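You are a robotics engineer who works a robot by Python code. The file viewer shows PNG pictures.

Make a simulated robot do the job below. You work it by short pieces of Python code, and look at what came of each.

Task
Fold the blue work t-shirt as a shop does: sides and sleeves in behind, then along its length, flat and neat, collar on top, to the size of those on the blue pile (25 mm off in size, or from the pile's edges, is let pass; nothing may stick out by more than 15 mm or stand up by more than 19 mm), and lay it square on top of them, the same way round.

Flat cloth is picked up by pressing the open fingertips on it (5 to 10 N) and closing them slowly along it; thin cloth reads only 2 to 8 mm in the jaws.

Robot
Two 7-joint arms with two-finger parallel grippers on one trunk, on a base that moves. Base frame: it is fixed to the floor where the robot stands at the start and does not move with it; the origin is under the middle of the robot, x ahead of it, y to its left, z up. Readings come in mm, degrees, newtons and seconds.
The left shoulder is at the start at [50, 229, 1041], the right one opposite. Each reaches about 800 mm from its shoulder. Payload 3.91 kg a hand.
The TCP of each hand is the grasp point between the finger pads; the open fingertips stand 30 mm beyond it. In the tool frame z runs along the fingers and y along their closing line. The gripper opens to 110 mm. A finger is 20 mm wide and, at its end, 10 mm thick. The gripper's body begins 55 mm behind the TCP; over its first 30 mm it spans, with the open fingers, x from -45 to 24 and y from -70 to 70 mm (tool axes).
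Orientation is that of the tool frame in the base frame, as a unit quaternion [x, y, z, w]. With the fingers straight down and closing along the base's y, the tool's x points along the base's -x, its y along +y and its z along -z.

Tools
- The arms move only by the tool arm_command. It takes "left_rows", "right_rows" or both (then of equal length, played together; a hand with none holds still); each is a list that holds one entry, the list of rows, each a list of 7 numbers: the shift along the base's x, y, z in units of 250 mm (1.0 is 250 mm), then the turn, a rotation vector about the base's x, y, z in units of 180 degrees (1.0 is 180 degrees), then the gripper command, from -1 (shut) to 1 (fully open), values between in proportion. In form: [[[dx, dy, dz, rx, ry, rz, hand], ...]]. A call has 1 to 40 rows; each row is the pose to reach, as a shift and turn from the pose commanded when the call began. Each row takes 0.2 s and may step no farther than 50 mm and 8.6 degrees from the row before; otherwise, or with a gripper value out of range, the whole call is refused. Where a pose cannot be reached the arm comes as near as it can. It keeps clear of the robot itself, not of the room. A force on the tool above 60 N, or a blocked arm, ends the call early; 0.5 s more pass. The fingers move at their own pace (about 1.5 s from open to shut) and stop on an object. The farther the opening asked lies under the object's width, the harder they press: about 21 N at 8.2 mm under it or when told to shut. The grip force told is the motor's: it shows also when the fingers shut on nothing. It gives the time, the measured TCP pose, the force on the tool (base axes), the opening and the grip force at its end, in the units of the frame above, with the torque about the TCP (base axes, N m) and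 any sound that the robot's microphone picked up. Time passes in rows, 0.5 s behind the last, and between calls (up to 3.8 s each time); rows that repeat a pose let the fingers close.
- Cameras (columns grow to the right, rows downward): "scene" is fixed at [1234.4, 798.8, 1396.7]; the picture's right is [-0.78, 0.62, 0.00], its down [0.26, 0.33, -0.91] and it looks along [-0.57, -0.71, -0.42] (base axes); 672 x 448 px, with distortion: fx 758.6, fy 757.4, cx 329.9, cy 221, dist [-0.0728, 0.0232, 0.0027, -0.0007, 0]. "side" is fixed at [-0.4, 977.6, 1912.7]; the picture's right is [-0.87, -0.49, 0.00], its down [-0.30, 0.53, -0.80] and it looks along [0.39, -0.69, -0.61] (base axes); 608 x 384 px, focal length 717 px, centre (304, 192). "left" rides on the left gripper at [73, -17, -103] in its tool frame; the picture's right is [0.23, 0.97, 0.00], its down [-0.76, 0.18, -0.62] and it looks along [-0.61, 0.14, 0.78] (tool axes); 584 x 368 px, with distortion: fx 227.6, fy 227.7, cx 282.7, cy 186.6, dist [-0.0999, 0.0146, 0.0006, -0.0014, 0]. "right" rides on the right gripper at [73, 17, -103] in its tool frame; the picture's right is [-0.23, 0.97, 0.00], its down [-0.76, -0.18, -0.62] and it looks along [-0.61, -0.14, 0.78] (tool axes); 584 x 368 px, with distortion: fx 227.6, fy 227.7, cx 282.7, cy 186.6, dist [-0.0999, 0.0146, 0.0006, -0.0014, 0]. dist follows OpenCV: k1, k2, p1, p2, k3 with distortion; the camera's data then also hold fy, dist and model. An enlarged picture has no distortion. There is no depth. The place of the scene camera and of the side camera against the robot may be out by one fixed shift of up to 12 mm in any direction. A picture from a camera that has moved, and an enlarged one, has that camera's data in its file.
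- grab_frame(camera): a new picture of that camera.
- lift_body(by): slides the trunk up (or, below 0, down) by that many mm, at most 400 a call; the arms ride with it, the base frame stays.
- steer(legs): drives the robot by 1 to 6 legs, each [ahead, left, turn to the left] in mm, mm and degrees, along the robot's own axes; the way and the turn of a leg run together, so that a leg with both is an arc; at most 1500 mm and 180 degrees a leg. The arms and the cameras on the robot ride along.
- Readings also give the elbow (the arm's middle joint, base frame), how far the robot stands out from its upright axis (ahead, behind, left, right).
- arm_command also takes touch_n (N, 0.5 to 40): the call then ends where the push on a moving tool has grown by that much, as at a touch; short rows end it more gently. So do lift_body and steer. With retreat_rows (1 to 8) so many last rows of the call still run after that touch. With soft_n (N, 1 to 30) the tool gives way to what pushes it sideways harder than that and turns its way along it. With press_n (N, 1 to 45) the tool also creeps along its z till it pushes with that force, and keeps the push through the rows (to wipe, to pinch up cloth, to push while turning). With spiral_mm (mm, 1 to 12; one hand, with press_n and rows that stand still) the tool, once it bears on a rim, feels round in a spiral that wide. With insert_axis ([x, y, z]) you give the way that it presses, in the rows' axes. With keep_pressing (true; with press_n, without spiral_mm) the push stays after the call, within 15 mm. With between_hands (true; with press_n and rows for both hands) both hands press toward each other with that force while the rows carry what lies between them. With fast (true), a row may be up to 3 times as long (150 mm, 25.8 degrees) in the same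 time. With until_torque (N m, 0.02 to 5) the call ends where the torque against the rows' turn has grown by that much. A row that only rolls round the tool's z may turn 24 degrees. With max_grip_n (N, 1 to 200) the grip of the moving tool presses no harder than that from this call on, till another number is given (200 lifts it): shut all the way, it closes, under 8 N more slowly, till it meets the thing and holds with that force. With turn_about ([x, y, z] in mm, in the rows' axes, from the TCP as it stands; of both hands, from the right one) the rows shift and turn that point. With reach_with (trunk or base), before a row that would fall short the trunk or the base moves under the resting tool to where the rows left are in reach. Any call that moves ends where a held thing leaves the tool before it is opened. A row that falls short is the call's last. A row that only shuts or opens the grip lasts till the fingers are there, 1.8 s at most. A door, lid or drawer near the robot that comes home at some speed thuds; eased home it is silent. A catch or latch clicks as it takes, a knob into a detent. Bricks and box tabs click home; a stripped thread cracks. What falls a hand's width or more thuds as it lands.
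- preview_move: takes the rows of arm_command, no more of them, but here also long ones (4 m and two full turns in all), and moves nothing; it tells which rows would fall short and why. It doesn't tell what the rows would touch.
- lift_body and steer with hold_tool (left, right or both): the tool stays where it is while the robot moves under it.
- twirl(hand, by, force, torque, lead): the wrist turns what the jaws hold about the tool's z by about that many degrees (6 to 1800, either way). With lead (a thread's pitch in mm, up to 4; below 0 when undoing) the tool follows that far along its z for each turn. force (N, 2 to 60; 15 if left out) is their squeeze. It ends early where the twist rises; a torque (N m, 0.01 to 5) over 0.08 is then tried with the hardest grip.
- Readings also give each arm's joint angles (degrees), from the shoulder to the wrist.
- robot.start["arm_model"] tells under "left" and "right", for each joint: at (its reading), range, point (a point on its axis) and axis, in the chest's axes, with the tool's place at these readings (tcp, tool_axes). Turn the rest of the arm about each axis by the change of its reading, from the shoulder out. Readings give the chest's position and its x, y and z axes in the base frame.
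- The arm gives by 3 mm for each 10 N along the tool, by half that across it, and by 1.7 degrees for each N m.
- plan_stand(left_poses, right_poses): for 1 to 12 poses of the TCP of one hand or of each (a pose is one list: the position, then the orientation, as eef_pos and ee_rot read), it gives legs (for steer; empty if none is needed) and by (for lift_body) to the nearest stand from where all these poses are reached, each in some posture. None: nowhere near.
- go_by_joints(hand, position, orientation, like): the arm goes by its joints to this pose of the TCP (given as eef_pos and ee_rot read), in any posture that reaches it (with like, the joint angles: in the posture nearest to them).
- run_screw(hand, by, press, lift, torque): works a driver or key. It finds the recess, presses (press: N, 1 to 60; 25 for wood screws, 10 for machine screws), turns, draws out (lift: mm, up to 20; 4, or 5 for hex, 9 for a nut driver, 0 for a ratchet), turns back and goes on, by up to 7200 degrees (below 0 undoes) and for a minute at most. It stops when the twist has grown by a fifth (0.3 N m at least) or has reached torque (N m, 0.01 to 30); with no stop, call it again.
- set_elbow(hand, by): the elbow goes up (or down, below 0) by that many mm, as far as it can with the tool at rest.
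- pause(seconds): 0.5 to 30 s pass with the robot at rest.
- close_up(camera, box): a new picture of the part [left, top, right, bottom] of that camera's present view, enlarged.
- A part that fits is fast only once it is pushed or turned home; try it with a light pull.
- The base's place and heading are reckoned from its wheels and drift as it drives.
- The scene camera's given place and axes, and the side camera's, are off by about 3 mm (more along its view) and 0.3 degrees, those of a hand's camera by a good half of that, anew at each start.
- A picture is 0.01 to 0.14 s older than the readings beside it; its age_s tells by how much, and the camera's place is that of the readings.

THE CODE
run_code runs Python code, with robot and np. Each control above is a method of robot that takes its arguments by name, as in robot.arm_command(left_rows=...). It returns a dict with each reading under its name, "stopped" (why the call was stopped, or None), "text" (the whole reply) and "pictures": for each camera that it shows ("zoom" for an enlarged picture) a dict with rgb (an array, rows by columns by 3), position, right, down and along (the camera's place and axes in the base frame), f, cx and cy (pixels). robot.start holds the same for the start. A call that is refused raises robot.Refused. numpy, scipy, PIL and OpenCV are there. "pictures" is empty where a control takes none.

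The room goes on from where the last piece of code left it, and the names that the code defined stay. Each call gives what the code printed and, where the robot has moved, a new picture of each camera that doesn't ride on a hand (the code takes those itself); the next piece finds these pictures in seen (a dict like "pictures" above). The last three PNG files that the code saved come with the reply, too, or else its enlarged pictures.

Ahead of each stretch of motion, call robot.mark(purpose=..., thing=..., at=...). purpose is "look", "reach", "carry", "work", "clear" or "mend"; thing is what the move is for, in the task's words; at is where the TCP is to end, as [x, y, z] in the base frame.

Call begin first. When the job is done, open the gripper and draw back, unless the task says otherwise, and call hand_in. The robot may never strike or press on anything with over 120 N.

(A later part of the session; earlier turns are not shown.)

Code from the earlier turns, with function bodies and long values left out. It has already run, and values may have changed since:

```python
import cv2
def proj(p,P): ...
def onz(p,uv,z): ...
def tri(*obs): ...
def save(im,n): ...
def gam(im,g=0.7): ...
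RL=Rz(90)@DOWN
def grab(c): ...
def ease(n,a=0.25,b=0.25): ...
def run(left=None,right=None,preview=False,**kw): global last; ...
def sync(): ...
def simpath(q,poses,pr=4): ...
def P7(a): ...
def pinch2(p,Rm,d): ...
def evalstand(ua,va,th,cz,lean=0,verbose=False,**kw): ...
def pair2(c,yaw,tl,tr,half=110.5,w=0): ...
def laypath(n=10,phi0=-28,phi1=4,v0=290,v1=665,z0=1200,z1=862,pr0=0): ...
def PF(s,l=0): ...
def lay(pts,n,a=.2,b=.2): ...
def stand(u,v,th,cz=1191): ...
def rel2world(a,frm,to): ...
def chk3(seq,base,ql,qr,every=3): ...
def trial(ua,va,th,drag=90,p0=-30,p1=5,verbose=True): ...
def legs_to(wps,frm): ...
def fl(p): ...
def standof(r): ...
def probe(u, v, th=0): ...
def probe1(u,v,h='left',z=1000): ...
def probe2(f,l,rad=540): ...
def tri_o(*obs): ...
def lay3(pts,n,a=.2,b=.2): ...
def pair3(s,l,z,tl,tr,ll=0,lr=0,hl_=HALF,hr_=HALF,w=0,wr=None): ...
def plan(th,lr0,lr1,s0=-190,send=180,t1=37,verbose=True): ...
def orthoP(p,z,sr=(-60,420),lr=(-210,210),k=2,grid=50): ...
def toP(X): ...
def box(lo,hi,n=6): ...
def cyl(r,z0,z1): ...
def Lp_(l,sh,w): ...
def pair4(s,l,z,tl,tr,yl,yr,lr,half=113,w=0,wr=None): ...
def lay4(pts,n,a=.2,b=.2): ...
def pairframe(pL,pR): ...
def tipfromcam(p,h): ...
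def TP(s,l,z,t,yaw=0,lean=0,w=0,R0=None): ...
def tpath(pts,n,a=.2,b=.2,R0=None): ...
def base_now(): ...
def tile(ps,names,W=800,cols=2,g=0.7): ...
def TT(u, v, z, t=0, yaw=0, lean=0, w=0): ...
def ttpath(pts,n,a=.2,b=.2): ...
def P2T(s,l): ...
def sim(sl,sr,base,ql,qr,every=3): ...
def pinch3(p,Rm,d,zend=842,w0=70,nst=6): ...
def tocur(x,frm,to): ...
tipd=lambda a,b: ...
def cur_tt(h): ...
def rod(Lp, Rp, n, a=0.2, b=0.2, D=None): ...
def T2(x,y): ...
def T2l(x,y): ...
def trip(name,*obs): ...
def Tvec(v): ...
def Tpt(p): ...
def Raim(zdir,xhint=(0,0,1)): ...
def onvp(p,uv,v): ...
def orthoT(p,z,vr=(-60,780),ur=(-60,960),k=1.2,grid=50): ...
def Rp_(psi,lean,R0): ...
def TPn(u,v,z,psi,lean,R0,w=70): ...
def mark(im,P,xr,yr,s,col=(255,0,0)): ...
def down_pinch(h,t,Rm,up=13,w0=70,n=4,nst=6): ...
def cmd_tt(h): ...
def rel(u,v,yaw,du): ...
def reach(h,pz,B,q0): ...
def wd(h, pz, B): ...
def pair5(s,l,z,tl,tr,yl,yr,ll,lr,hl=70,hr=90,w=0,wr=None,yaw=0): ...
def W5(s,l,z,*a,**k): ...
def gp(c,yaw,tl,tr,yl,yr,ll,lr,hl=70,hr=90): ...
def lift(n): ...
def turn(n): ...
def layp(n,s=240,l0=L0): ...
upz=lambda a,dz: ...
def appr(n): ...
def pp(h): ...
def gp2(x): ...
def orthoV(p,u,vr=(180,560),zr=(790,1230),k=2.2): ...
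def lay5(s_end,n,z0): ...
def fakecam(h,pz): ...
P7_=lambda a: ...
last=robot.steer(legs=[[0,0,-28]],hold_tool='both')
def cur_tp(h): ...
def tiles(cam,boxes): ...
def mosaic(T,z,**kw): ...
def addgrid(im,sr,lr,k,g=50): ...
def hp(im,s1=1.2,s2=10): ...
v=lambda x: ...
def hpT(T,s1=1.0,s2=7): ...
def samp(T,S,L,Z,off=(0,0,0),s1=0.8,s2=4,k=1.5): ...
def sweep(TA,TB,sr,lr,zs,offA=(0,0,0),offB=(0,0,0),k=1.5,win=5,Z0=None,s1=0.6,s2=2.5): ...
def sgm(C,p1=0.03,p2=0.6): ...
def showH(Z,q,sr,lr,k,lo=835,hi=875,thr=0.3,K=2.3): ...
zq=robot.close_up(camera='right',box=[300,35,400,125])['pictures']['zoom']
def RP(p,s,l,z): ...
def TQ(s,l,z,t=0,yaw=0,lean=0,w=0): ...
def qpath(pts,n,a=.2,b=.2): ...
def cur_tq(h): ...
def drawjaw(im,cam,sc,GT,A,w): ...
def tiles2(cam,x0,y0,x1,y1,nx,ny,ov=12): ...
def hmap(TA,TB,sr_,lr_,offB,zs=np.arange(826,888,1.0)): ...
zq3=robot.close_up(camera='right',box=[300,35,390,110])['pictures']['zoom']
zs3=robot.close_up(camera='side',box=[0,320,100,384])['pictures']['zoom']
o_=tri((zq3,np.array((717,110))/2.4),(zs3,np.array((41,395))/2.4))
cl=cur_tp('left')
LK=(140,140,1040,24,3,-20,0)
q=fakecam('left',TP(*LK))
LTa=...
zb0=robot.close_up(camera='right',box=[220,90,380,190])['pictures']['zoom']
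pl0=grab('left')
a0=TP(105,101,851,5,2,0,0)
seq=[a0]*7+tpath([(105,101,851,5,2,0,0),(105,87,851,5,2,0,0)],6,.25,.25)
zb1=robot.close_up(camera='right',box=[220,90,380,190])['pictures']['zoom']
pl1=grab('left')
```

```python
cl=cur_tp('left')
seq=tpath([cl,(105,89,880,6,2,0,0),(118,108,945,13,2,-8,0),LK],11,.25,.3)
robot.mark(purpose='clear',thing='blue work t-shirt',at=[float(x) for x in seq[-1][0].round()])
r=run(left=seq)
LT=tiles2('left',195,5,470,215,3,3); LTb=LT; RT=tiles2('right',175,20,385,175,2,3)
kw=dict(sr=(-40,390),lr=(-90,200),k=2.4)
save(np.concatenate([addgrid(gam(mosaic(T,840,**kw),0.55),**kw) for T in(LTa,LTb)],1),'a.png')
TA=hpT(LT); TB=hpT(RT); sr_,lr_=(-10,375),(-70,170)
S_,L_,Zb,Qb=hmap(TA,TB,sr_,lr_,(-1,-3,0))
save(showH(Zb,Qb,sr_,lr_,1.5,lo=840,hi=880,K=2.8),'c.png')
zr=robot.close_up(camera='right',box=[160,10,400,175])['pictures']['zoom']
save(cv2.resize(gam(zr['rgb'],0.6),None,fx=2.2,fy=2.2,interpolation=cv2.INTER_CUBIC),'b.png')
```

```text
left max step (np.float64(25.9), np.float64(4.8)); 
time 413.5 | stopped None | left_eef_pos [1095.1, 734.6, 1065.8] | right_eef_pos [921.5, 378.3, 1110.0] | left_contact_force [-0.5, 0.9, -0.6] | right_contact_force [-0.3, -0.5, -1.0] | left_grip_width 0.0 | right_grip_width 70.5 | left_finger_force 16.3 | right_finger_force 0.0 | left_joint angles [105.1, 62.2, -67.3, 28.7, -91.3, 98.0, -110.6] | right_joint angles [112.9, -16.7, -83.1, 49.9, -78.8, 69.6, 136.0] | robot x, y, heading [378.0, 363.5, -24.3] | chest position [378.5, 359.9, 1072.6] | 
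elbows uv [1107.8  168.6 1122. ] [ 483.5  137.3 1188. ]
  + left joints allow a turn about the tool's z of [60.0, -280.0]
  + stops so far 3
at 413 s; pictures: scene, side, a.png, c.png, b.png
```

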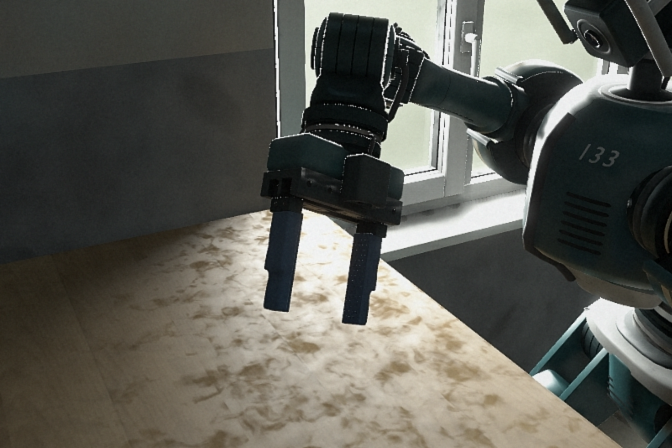

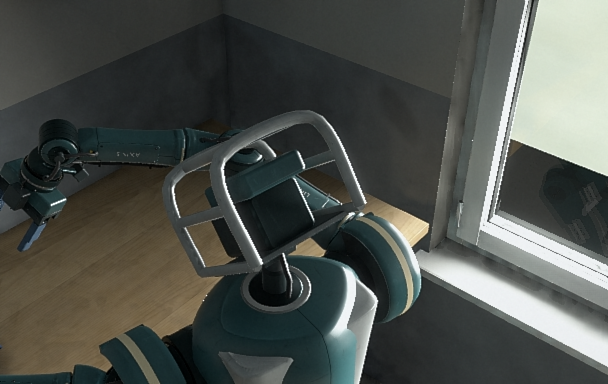

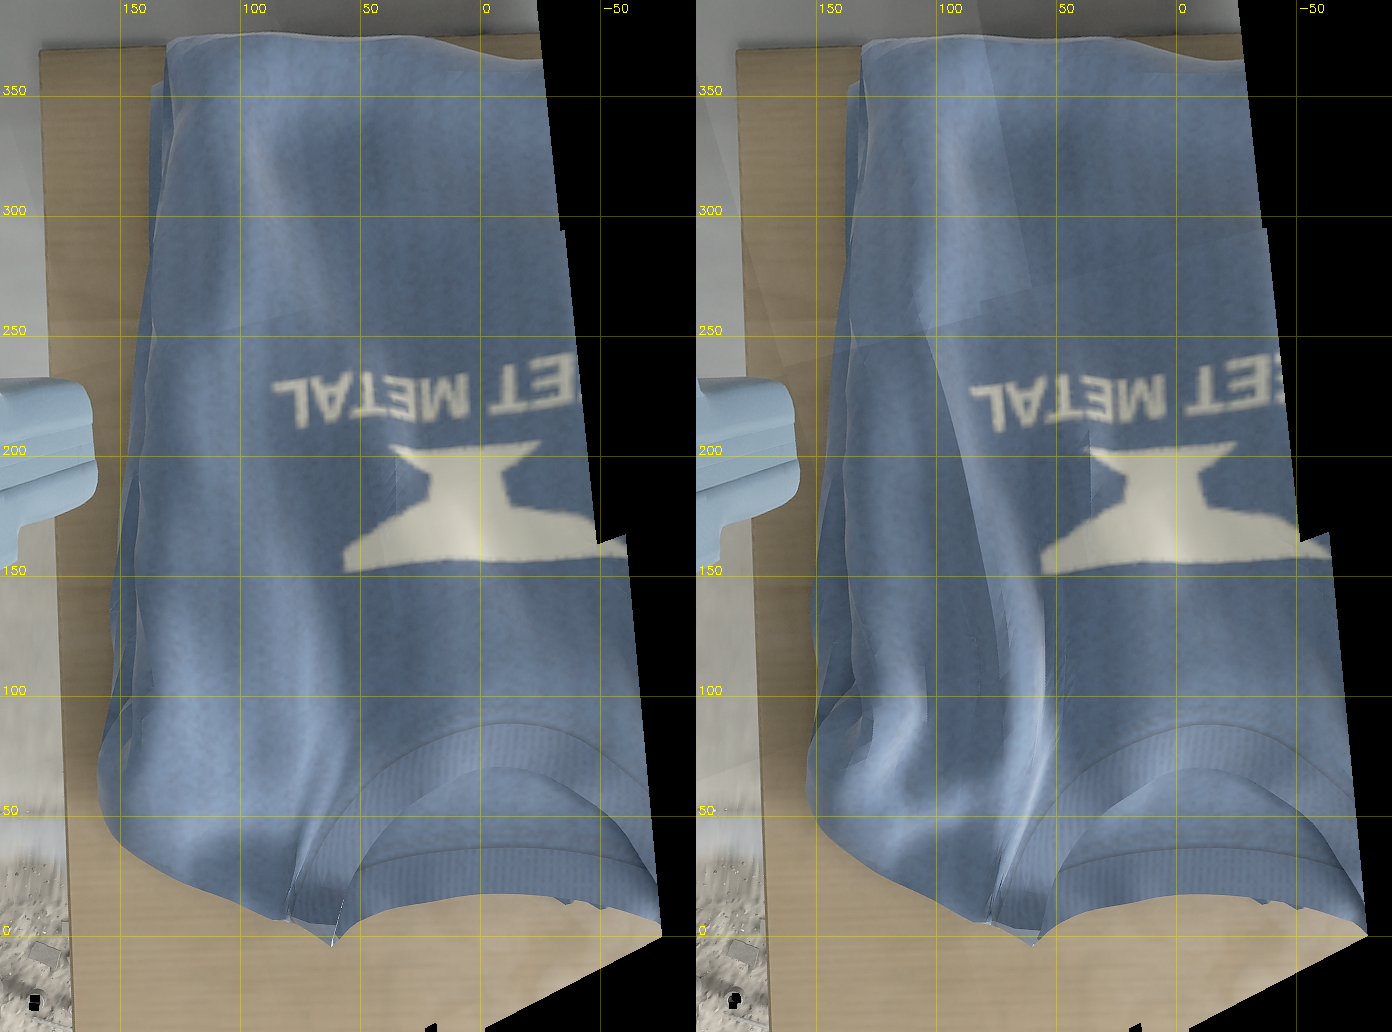

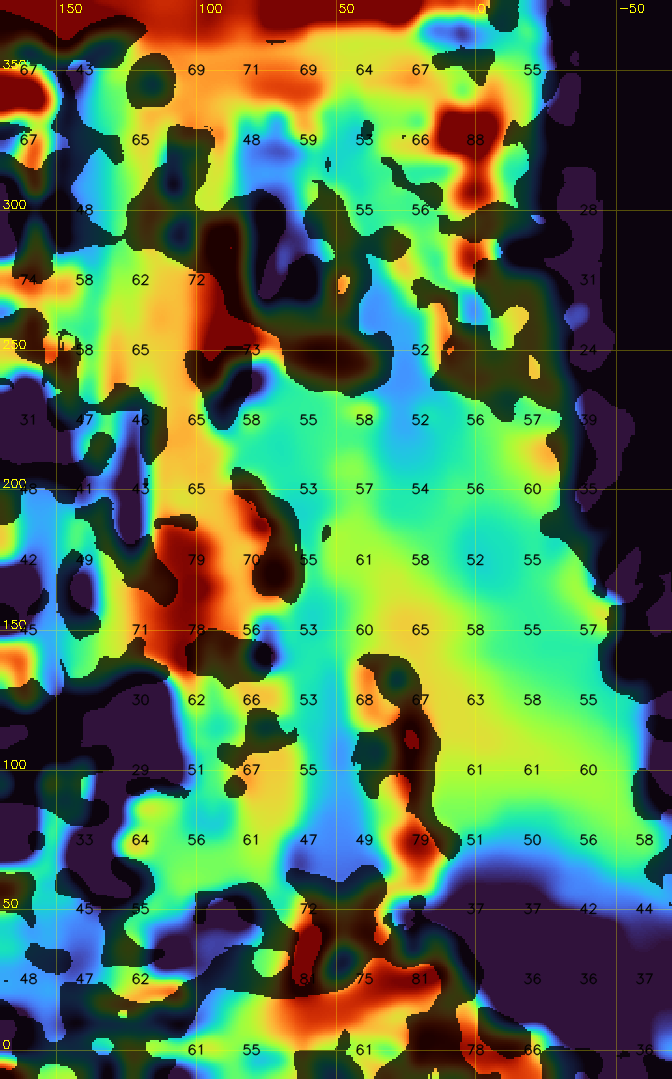

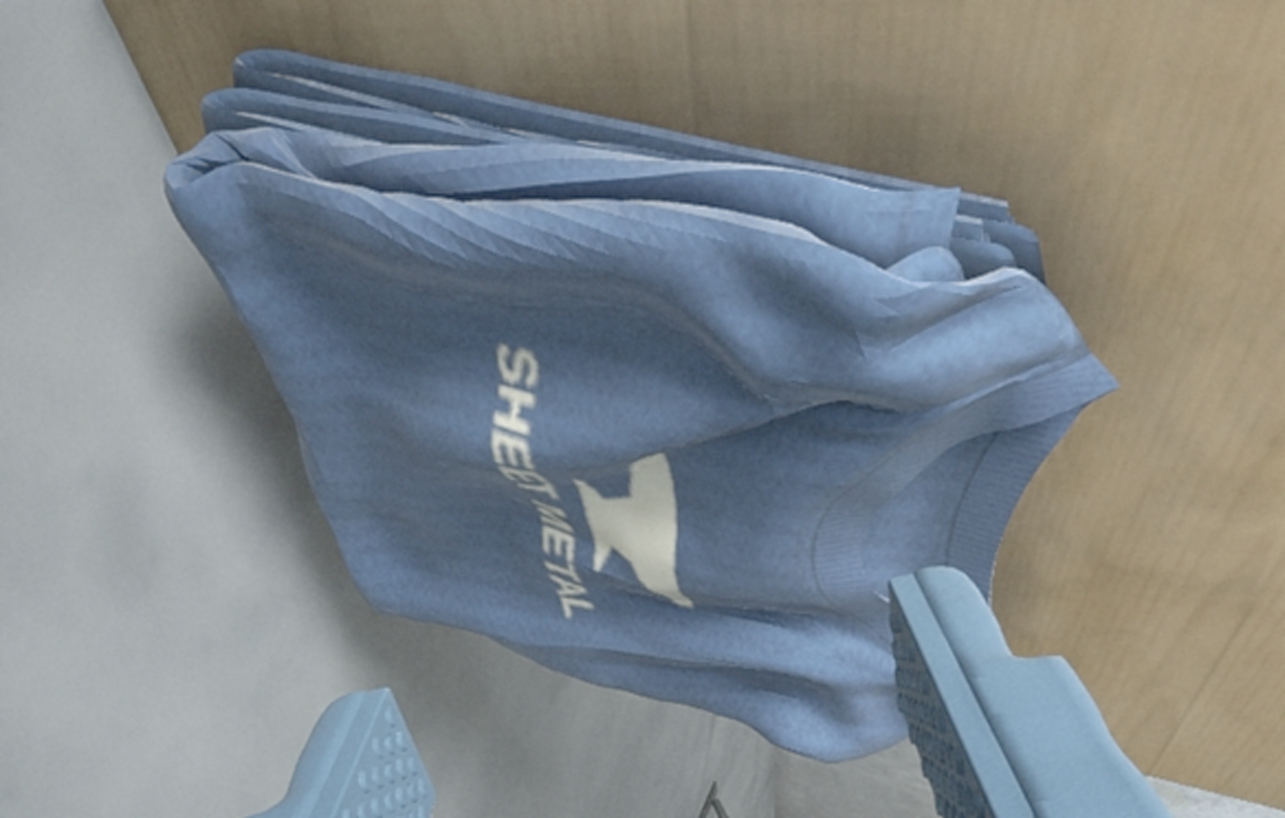

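```python
import inspect
TL=tiles2('left',195,5,470,215,3,3)
TR=tiles2('right',175,20,385,175,2,3)
sr=(-50,410); lr=(-200,200)
a=addgrid(gam(mosaic(TL,850,sr=sr,lr=lr,k=2)),sr,lr,2)
b=addgrid(gam(mosaic(TR,850,sr=sr,lr=lr,k=2)),sr,lr,2)
save(np.hstack([a,b]),'a.png')
pl=grab('left'); pr=grab('right')
save(np.vstack([cv2.resize(pl['rgb'],None,fx=2,fy=2),cv2.resize(pr['rgb'],None,fx=2,fy=2)]),'b.png')
ps=grab('scene'); pd=grab('side')
for n,p in(('scene',ps),('side',pd)):
    print(n,[np.round(proj(p,np.r_[PF(s,l),850]),0) for s,l in((0,140),(0,-140),(360,140),(360,-140))])
save(np.vstack([ps['rgb'],np.pad(pd['rgb'],((0,0),(0,64),(0,0)))]),'c.png')
```

```text
scene [array([[649., 951.]]), array([[401., 582.]]), array([[ -92., 1627.]]), array([[-56., 767.]])]
side [array([[-142.,  459.]]), array([[ 14., 360.]]), array([[-217.,  345.]]), array([[-73., 270.]])]
at 413 s; pictures: a.png, b.png, c.png
```

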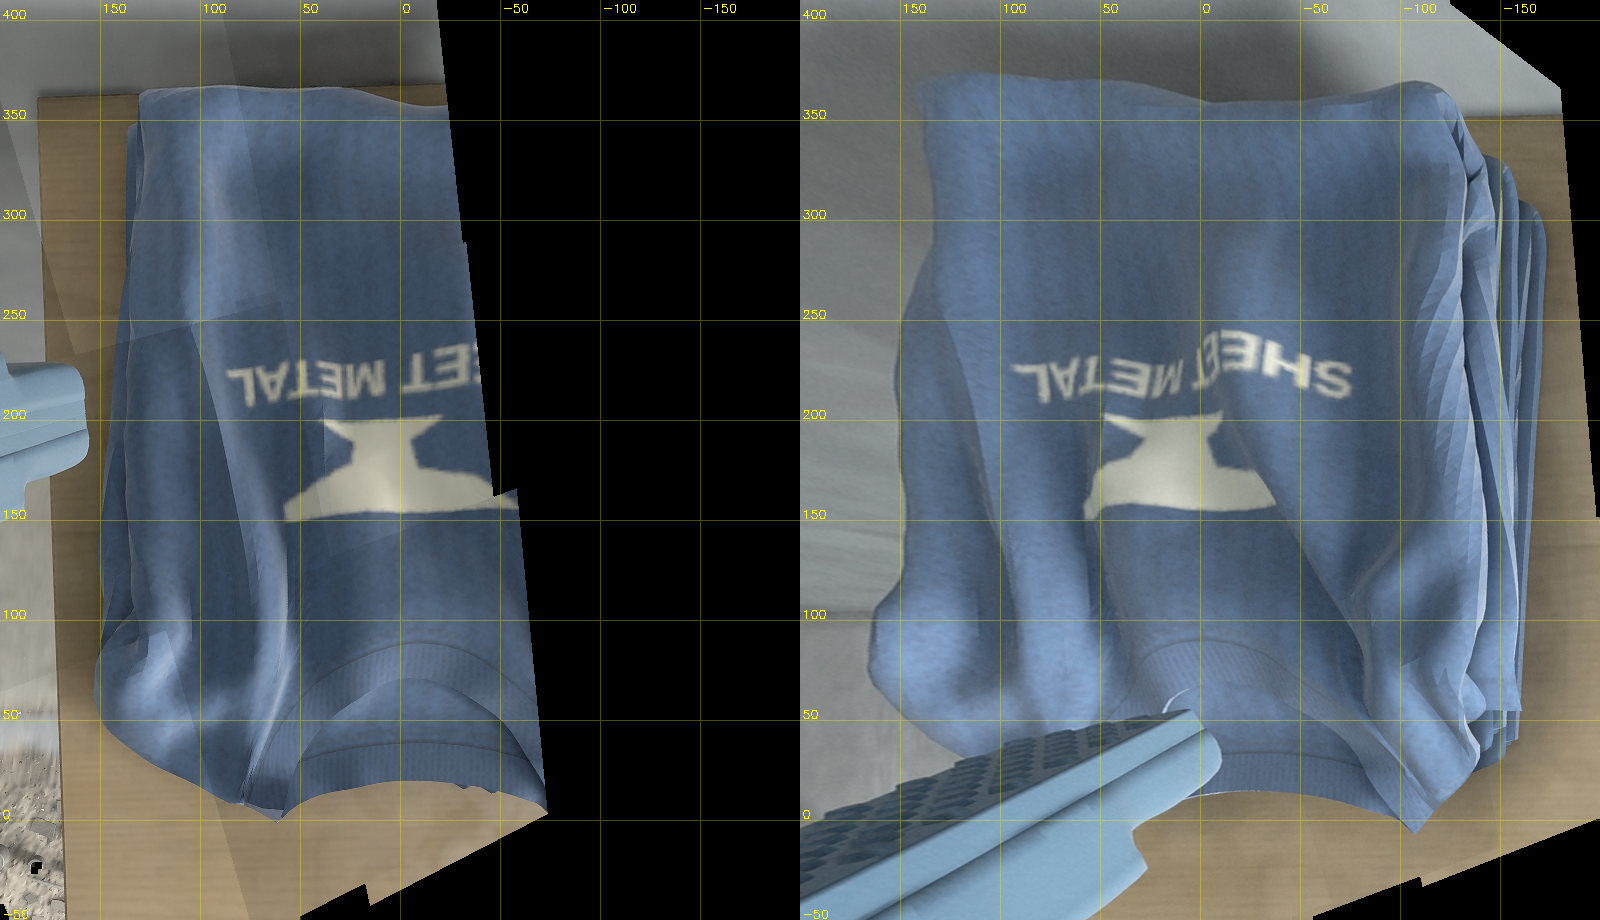

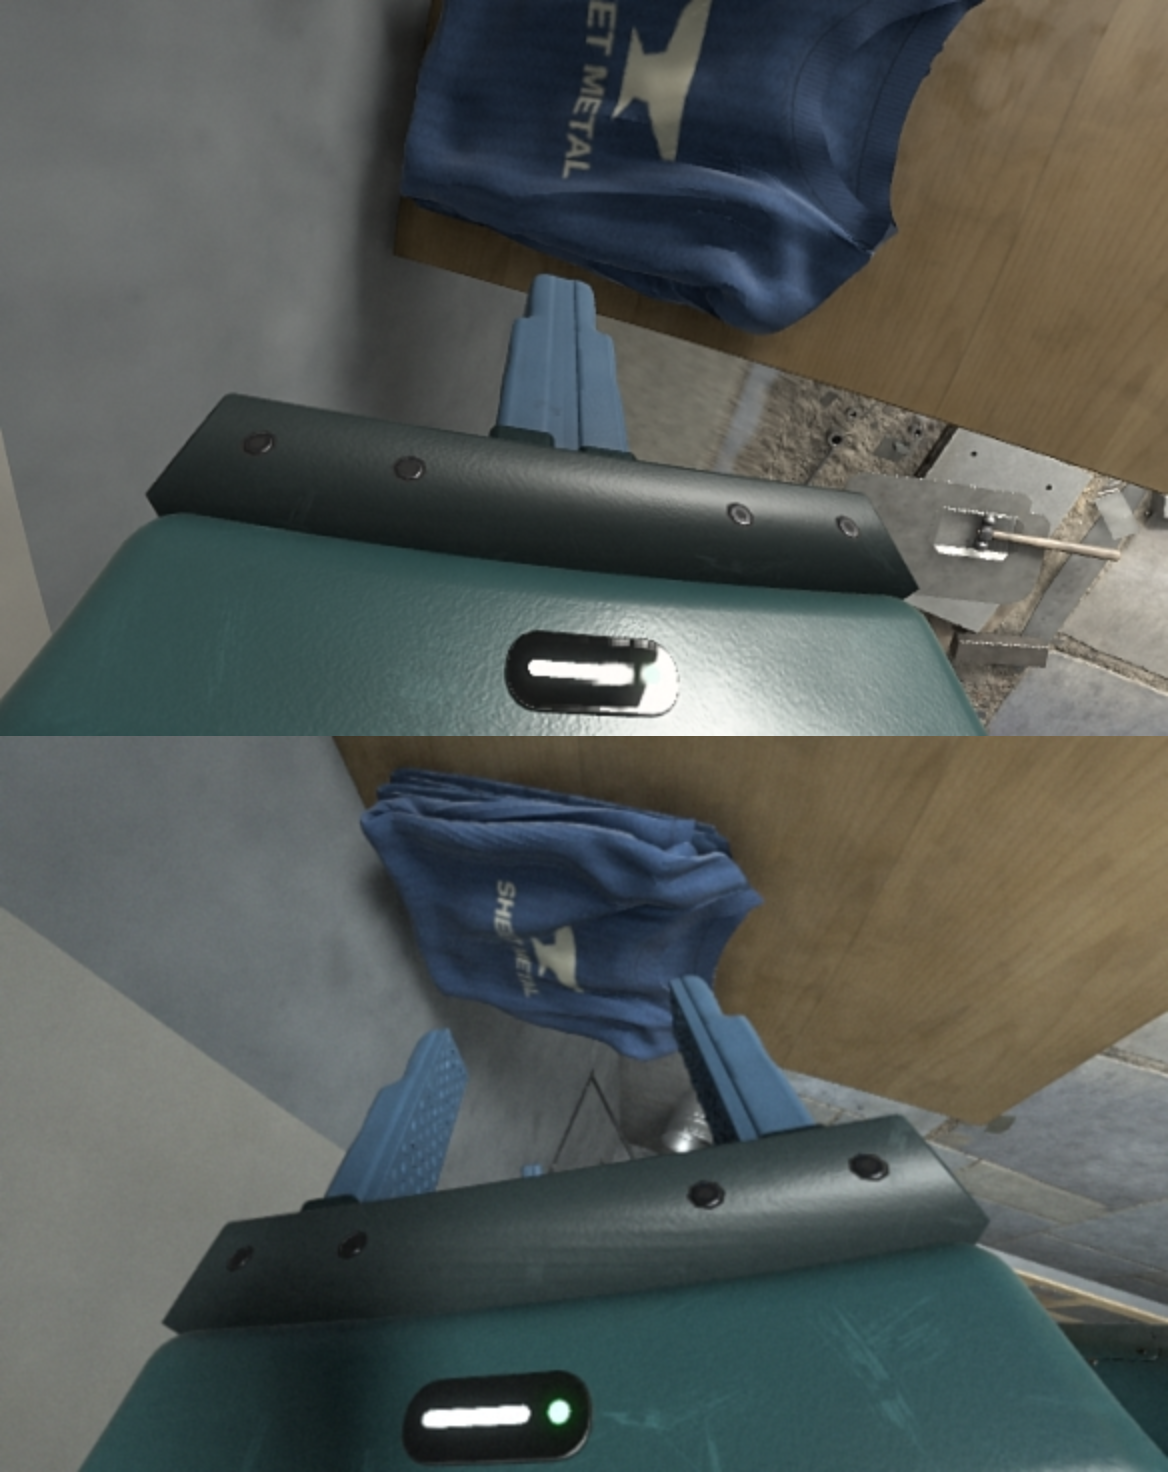

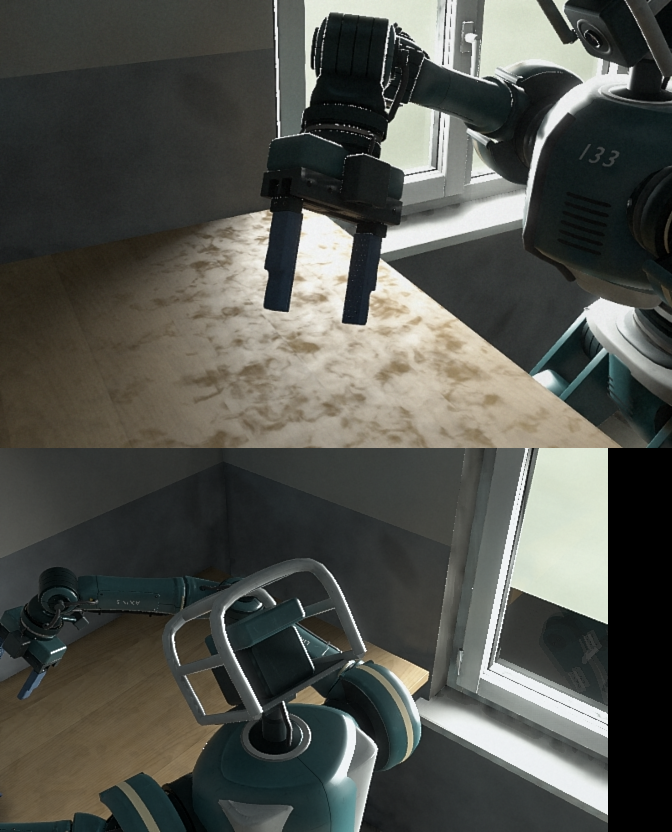

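```python
sr=(0,380); lr=(40,180)
a=addgrid(gam(mosaic(TL,845,sr=sr,lr=lr,k=4)),sr,lr,4,g=20)
save(np.rot90(a,-1).copy(),'a.png')
print(TL[0]['position'], toP(TL[0]['position']) if True else '')
print(toP(TR[0]['position']))
z=robot.close_up(camera='left',box=[255,105,405,185])['pictures']['zoom']
save(cv2.resize(gam(z['rgb']),None,fx=2.2,fy=2.2,interpolation=cv2.INTER_CUBIC),'b.png')
print(cur_tp('left'), cur_tq('left'), cur_tq('right'))
```

```text
[1055.8  708.2 1183.8] [  96.3  113.8 1183.8]
[   7.7 -348.6 1162.5]
(np.float64(140.00000000000003), np.float64(140.00000000000006), np.float64(1039.9999999999998), np.float64(23.999999999999996), np.float64(2.9999999999999964), np.float64(-19.999999999999996), np.float64(0.0)) (np.float64(140.00000000000003), np.float64(140.00000000000006), np.float64(1039.9999999999998), np.float64(24.96056261217736), np.float64(2.8942542028760982), np.float64(-18.756580878867567), np.float64(0.0)) (np.float64(50.52112519347042), np.float64(-224.5857055754228), np.float64(1085.4535673032071), np.float64(24.364365731447858), np.float64(7.639995798465005), np.float64(25.595331824522948), np.float64(69.99999999999999))
at 413 s; pictures: a.png, b.png
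```

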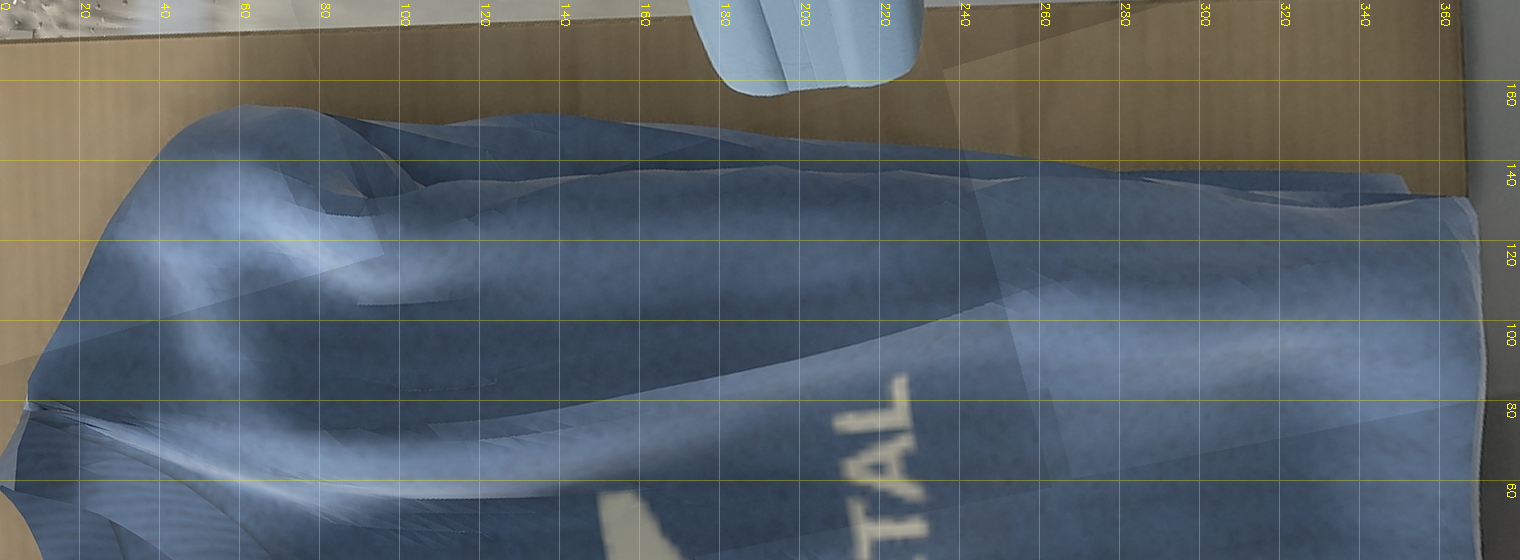

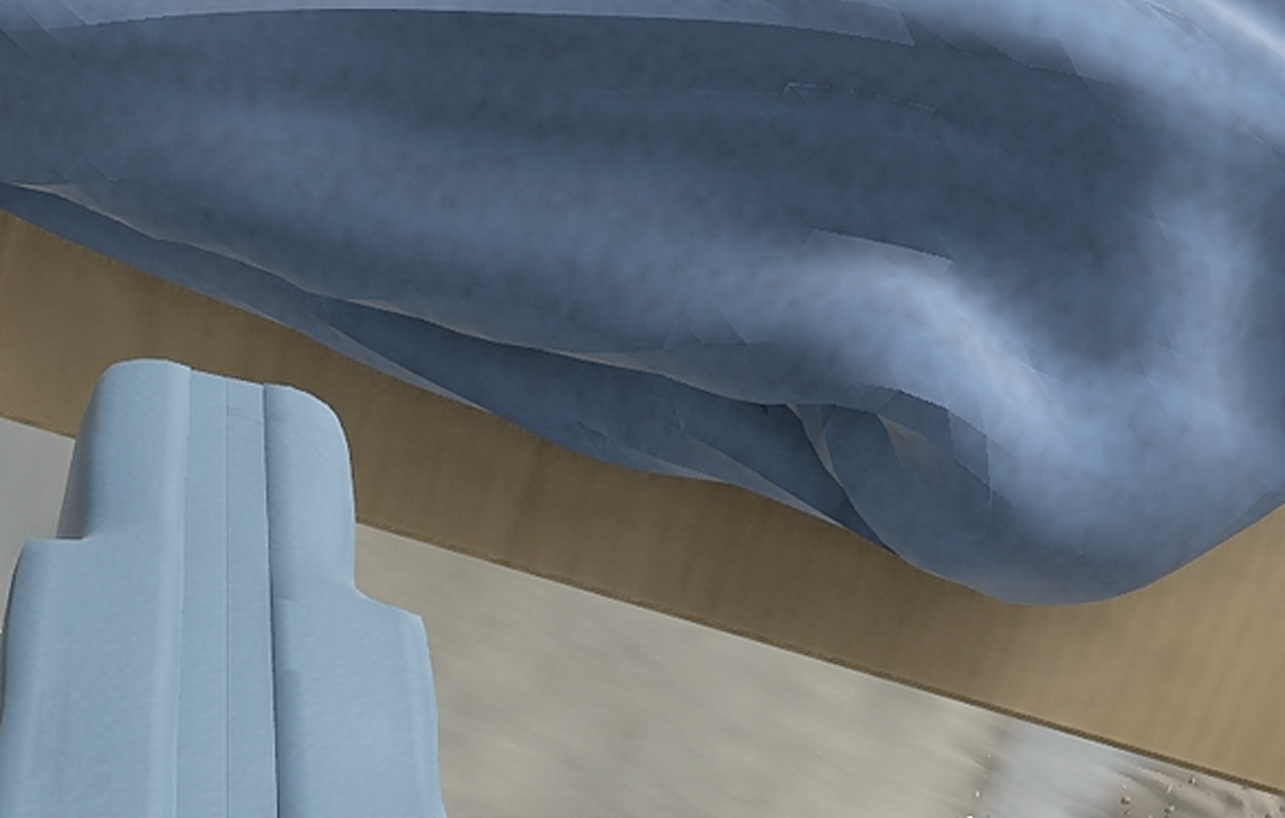

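```python
print(np.round(RL,2))
LK=(140,140,1040,24,3,-20,0)
for lean in (0,-10,-20):
    seq=tpath([LK,(105,108,930,4,-3,lean,70),(98,100,858,0,-4,lean,70)],10)
    t=run(left=seq,preview=True)
print(last['text'][:1500])
```

```text
[[-0. -1.  0.]
 [-1.  0.  0.]
 [ 0.  0. -1.]]
left max step (np.float64(24.1), np.float64(7.2)); every row is in reach
left max step (np.float64(24.1), np.float64(5.5)); every row is in reach
left max step (np.float64(24.1), np.float64(5.0)); every row is in reach
time: 413.5
left_eef_pos: [1095.1, 734.6, 1065.8]
left_ee_rot: [-0.591, 0.762, -0.266, 0.0]
left_contact_force: [-0.5, 0.9, -0.6]
left_ft_torque: [-0.15, -0.08, -0.01]
left_grip_width: 0.0
left_finger_force: 16.3
left_joint angles: [105.1, 62.2, -67.3, 28.7, -91.3, 98.0, -110.6]
left_elbow: [767.0, 726.9, 1122.0]
right_eef_pos: [921.5, 378.3, 1110.0]
right_ee_rot: [0.676, -0.673, 0.046, -0.295]
right_contact_force: [-0.3, -0.5, -1.0]
right_ft_torque: [0.11, -0.09, 0.02]
right_grip_width: 70.5
right_finger_force: 0.0
right_joint angles: [112.9, -16.7, -83.1, 49.9, -78.8, 69.6, 136.0]
right_elbow: [618.2, 119.8, 1188.0]
left joints allow a turn about the tool's z of: [60.0, -280.0]
trunk travel left (down, up): [-293.0, 210.0]
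robot x, y, heading: [378.0, 363.5, -24.3]
stands out: [540.0, 300.0, 730.0, 300.0]
chest position: [378.5, 359.9, 1072.6]
chest axes: [[0.9119, -0.4104, 0.0], [0.4104, 0.9119, 0.0], [0.0, -0.0001, 1.0]]
stops so far: 3
at 413 s; pictures: scene, side
```

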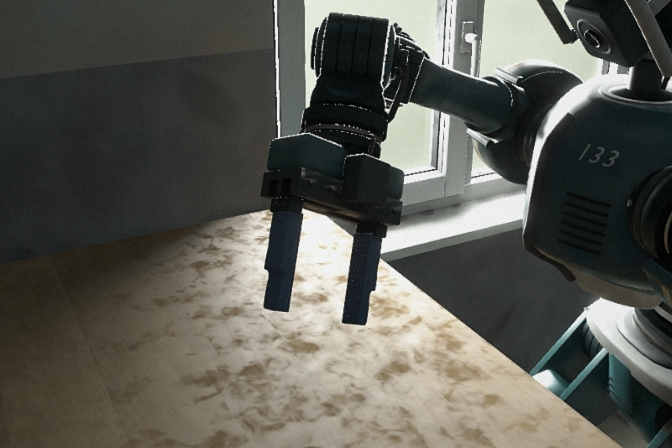

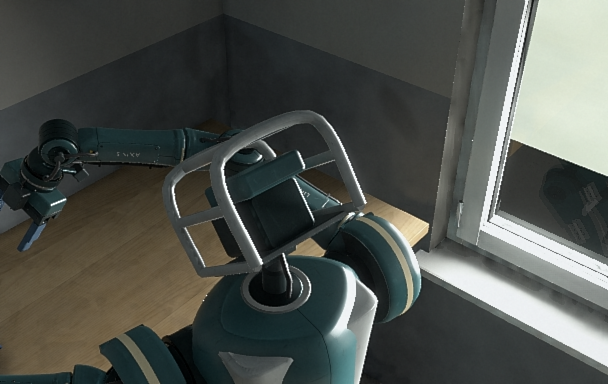

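```python
end=(99,99,856,0,-4,-6,70)
robot.mark(purpose='reach',thing='blue work t-shirt, left side of its top layer',at=[float(x) for x in TP(*end)[0]])
seq=tpath([LK,(104,105,925,4,-3,-8,70),end],10)
r=run(left=seq)
p=grab('left')
save(cv2.resize(gam(p['rgb']),None,fx=2.5,fy=2.5,interpolation=cv2.INTER_CUBIC),'a.png')
print(toP(p['position']))
```

```text
left max step (np.float64(24.3), np.float64(5.4)); 
time 415.7 | stopped None | left_eef_pos [1056.0, 695.2, 885.4] | right_eef_pos [921.4, 378.3, 1110.0] | left_contact_force [-0.2, 0.4, 0.7] | right_contact_force [-0.3, -0.5, -1.0] | left_grip_width 70.5 | right_grip_width 70.5 | left_finger_force 0.2 | right_finger_force 0.2 | left_joint angles [82.1, 65.6, -75.3, 50.4, -91.0, 94.6, -98.1] | right_joint angles [112.9, -16.7, -83.1, 49.9, -78.8, 69.6, 136.0] | robot x, y, heading [378.0, 363.5, -24.3] | chest position [378.5, 359.9, 1072.6] | 
elbows uv [1118.9  162.3 1058. ] [ 483.5  137.3 1188. ]
  + left joints allow a turn about the tool's z of [70.0, -270.0]
  + stops so far 3
[112.1  39.3 996. ]
at 416 s; pictures: scene, side, a.png
```

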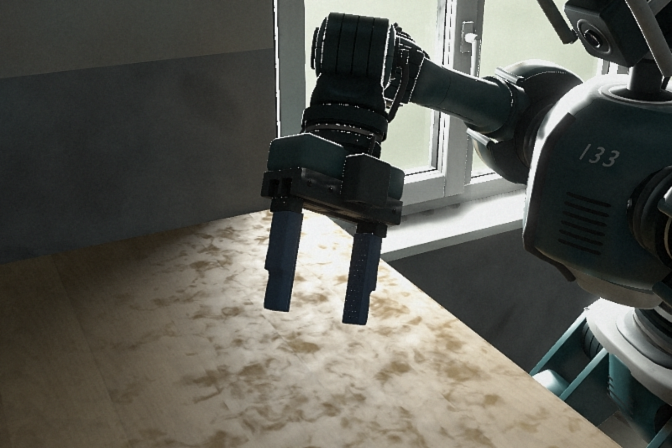

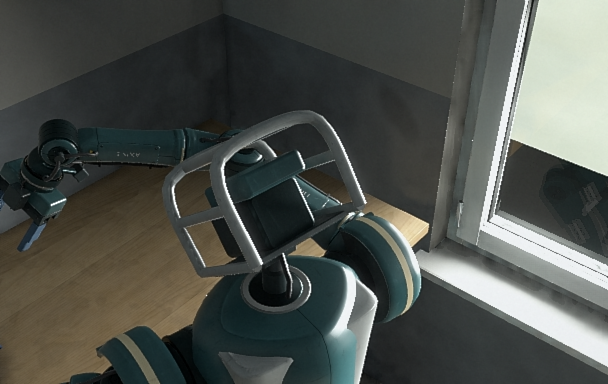

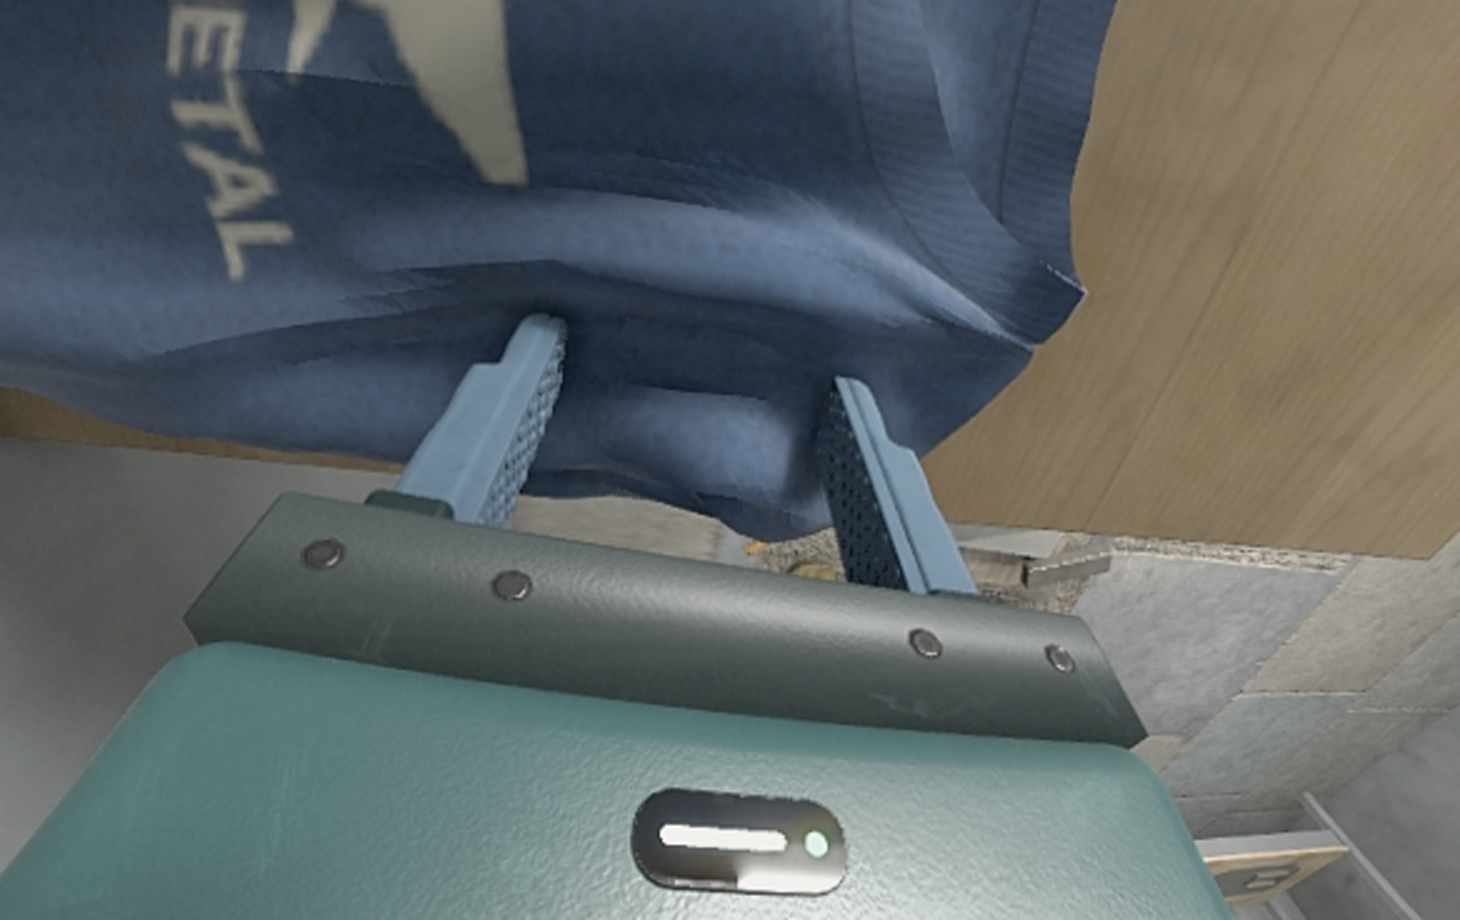

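```python
f1=np.array([99-40*np.cos(np.radians(-4)),99-40*np.sin(np.radians(-4))])
def piv(y,z=856):
    c=f1+40*np.array([np.cos(np.radians(y)),np.sin(np.radians(y))]); return TP(c[0],c[1],z,0,y,-6,70)
seq=[piv(-4)]*6+[piv(-4+9*e) for e in ease(6,.3,.3)]
robot.mark(purpose='work',thing='blue work t-shirt, smooth the ruck outward',at=[float(x) for x in seq[-1][0]-np.r_[0,0,10]])
r=run(left=seq,press_n=3.5)
print(cur_tp('left'))
p=grab('left')
save(cv2.resize(gam(p['rgb']),None,fx=2.5,fy=2.5,interpolation=cv2.INTER_CUBIC),'a.png')
```

```text
left max step (np.float64(1.5), np.float64(2.1)); 
time 418.3 | stopped None | left_eef_pos [1056.5, 700.5, 880.2] | right_eef_pos [921.3, 378.2, 1110.1] | left_contact_force [-0.1, -0.4, 1.9] | right_contact_force [-0.3, -0.4, -1.0] | left_grip_width 70.5 | right_grip_width 70.5 | left_finger_force 0.0 | right_finger_force 0.2 | left_joint angles [81.0, 66.5, -74.9, 50.8, -90.7, 92.9, -90.0] | right_joint angles [112.9, -16.7, -83.1, 49.9, -78.8, 69.6, 136.0] | robot x, y, heading [378.0, 363.5, -24.3] | chest position [378.3, 359.8, 1072.6] | 
elbows uv [1122.2  158.7 1056. ] [ 483.5  137.3 1188. ]
  + left joints allow a turn about the tool's z of [80.0, -260.0]
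  + stops so far 3
(np.float64(99.04871816778407), np.float64(103.13025071855623), np.float64(850.3828553614092), np.float64(0.1283557157436938), np.float64(4.806963827254729), np.float64(-6.3279454985090124), 70)
at 418 s; pictures: scene, side, a.png
```

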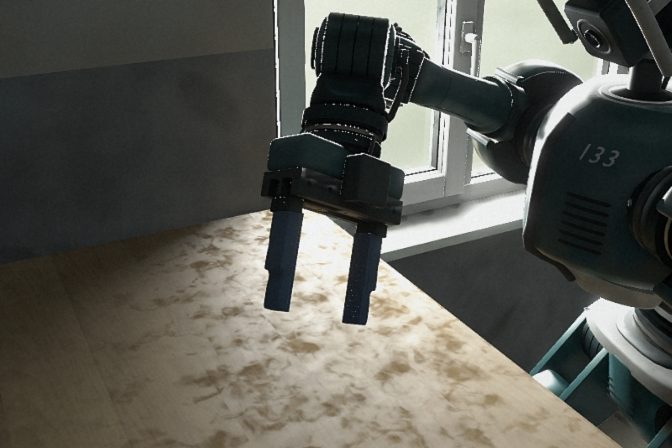

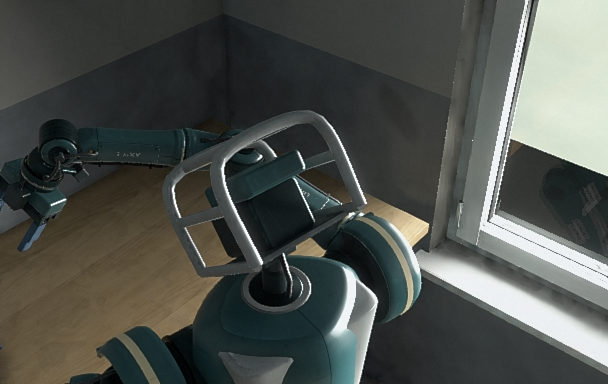

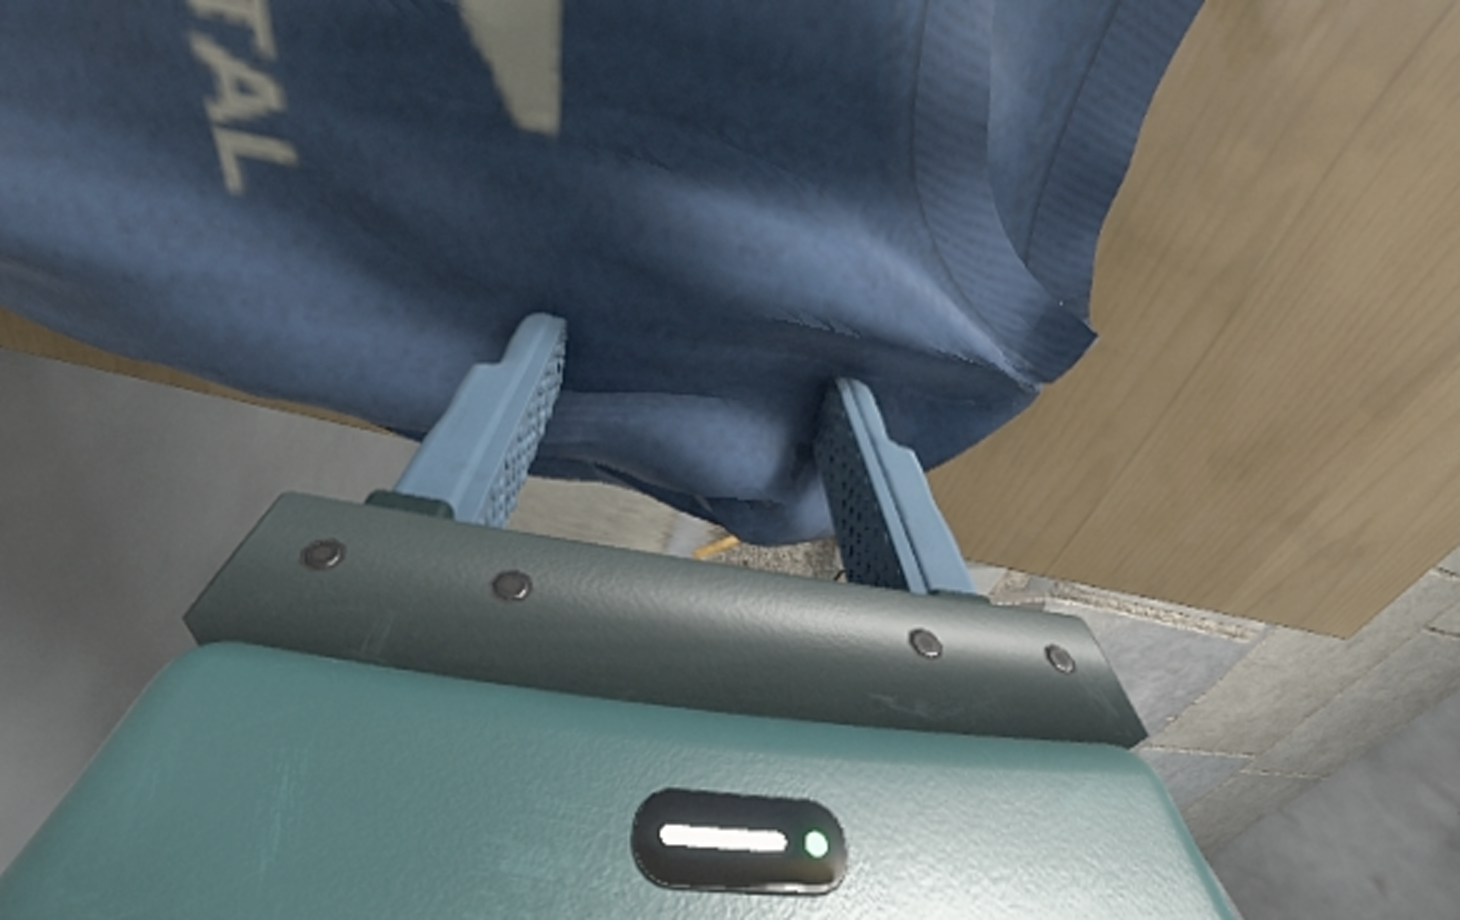

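```python
c=cur_tp('left')
LK2=(135,150,1045,22,3,-20,70)
robot.mark(purpose='clear',thing='blue work t-shirt',at=[float(x) for x in TP(*LK2)[0]])
seq=tpath([c,(c[0],c[1]+1,890,1,4.5,-7,70),LK2],10)
r=run(left=seq)
TL=tiles2('left',195,5,470,215,3,3)
TR=tiles2('right',175,20,385,175,2,3)
sr=(0,380); lr=(40,180)
a=addgrid(gam(mosaic(TL,845,sr=sr,lr=lr,k=4)),sr,lr,4,g=20)
save(np.rot90(a,-1).copy(),'a.png')
sr=(-50,410); lr=(-200,200)
a=addgrid(gam(mosaic(TL,850,sr=sr,lr=lr,k=2)),sr,lr,2)
b=addgrid(gam(mosaic(TR,850,sr=sr,lr=lr,k=2)),sr,lr,2)
save(np.hstack([a,b]),'b.png')
print(toP(TL[0]['position']))
```

```text
left max step (np.float64(26.0), np.float64(5.3)); 
time 420.9 | stopped None | left_eef_pos [1093.3, 747.1, 1070.2] | right_eef_pos [921.5, 378.4, 1110.0] | left_contact_force [-0.2, 0.7, 0.1] | right_contact_force [-0.7, -0.7, -1.0] | left_grip_width 70.5 | right_grip_width 70.5 | left_finger_force 0.0 | right_finger_force 0.1 | left_joint angles [111.1, 54.5, -67.5, 11.0, -98.3, 100.5, -119.2] | right_joint angles [112.9, -16.8, -83.1, 49.9, -78.8, 69.6, 136.0] | robot x, y, heading [378.0, 363.5, -24.3] | chest position [378.5, 359.9, 1072.6] | 
elbows uv [1079.2  188.4 1149.7] [ 483.5  137.3 1188. ]
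  + left joints allow a turn about the tool's z of [50.0, -290.0]
  + stops so far 3
[  96.4  126.  1189.4]
at 421 s; pictures: scene, side, a.png, b.png
```

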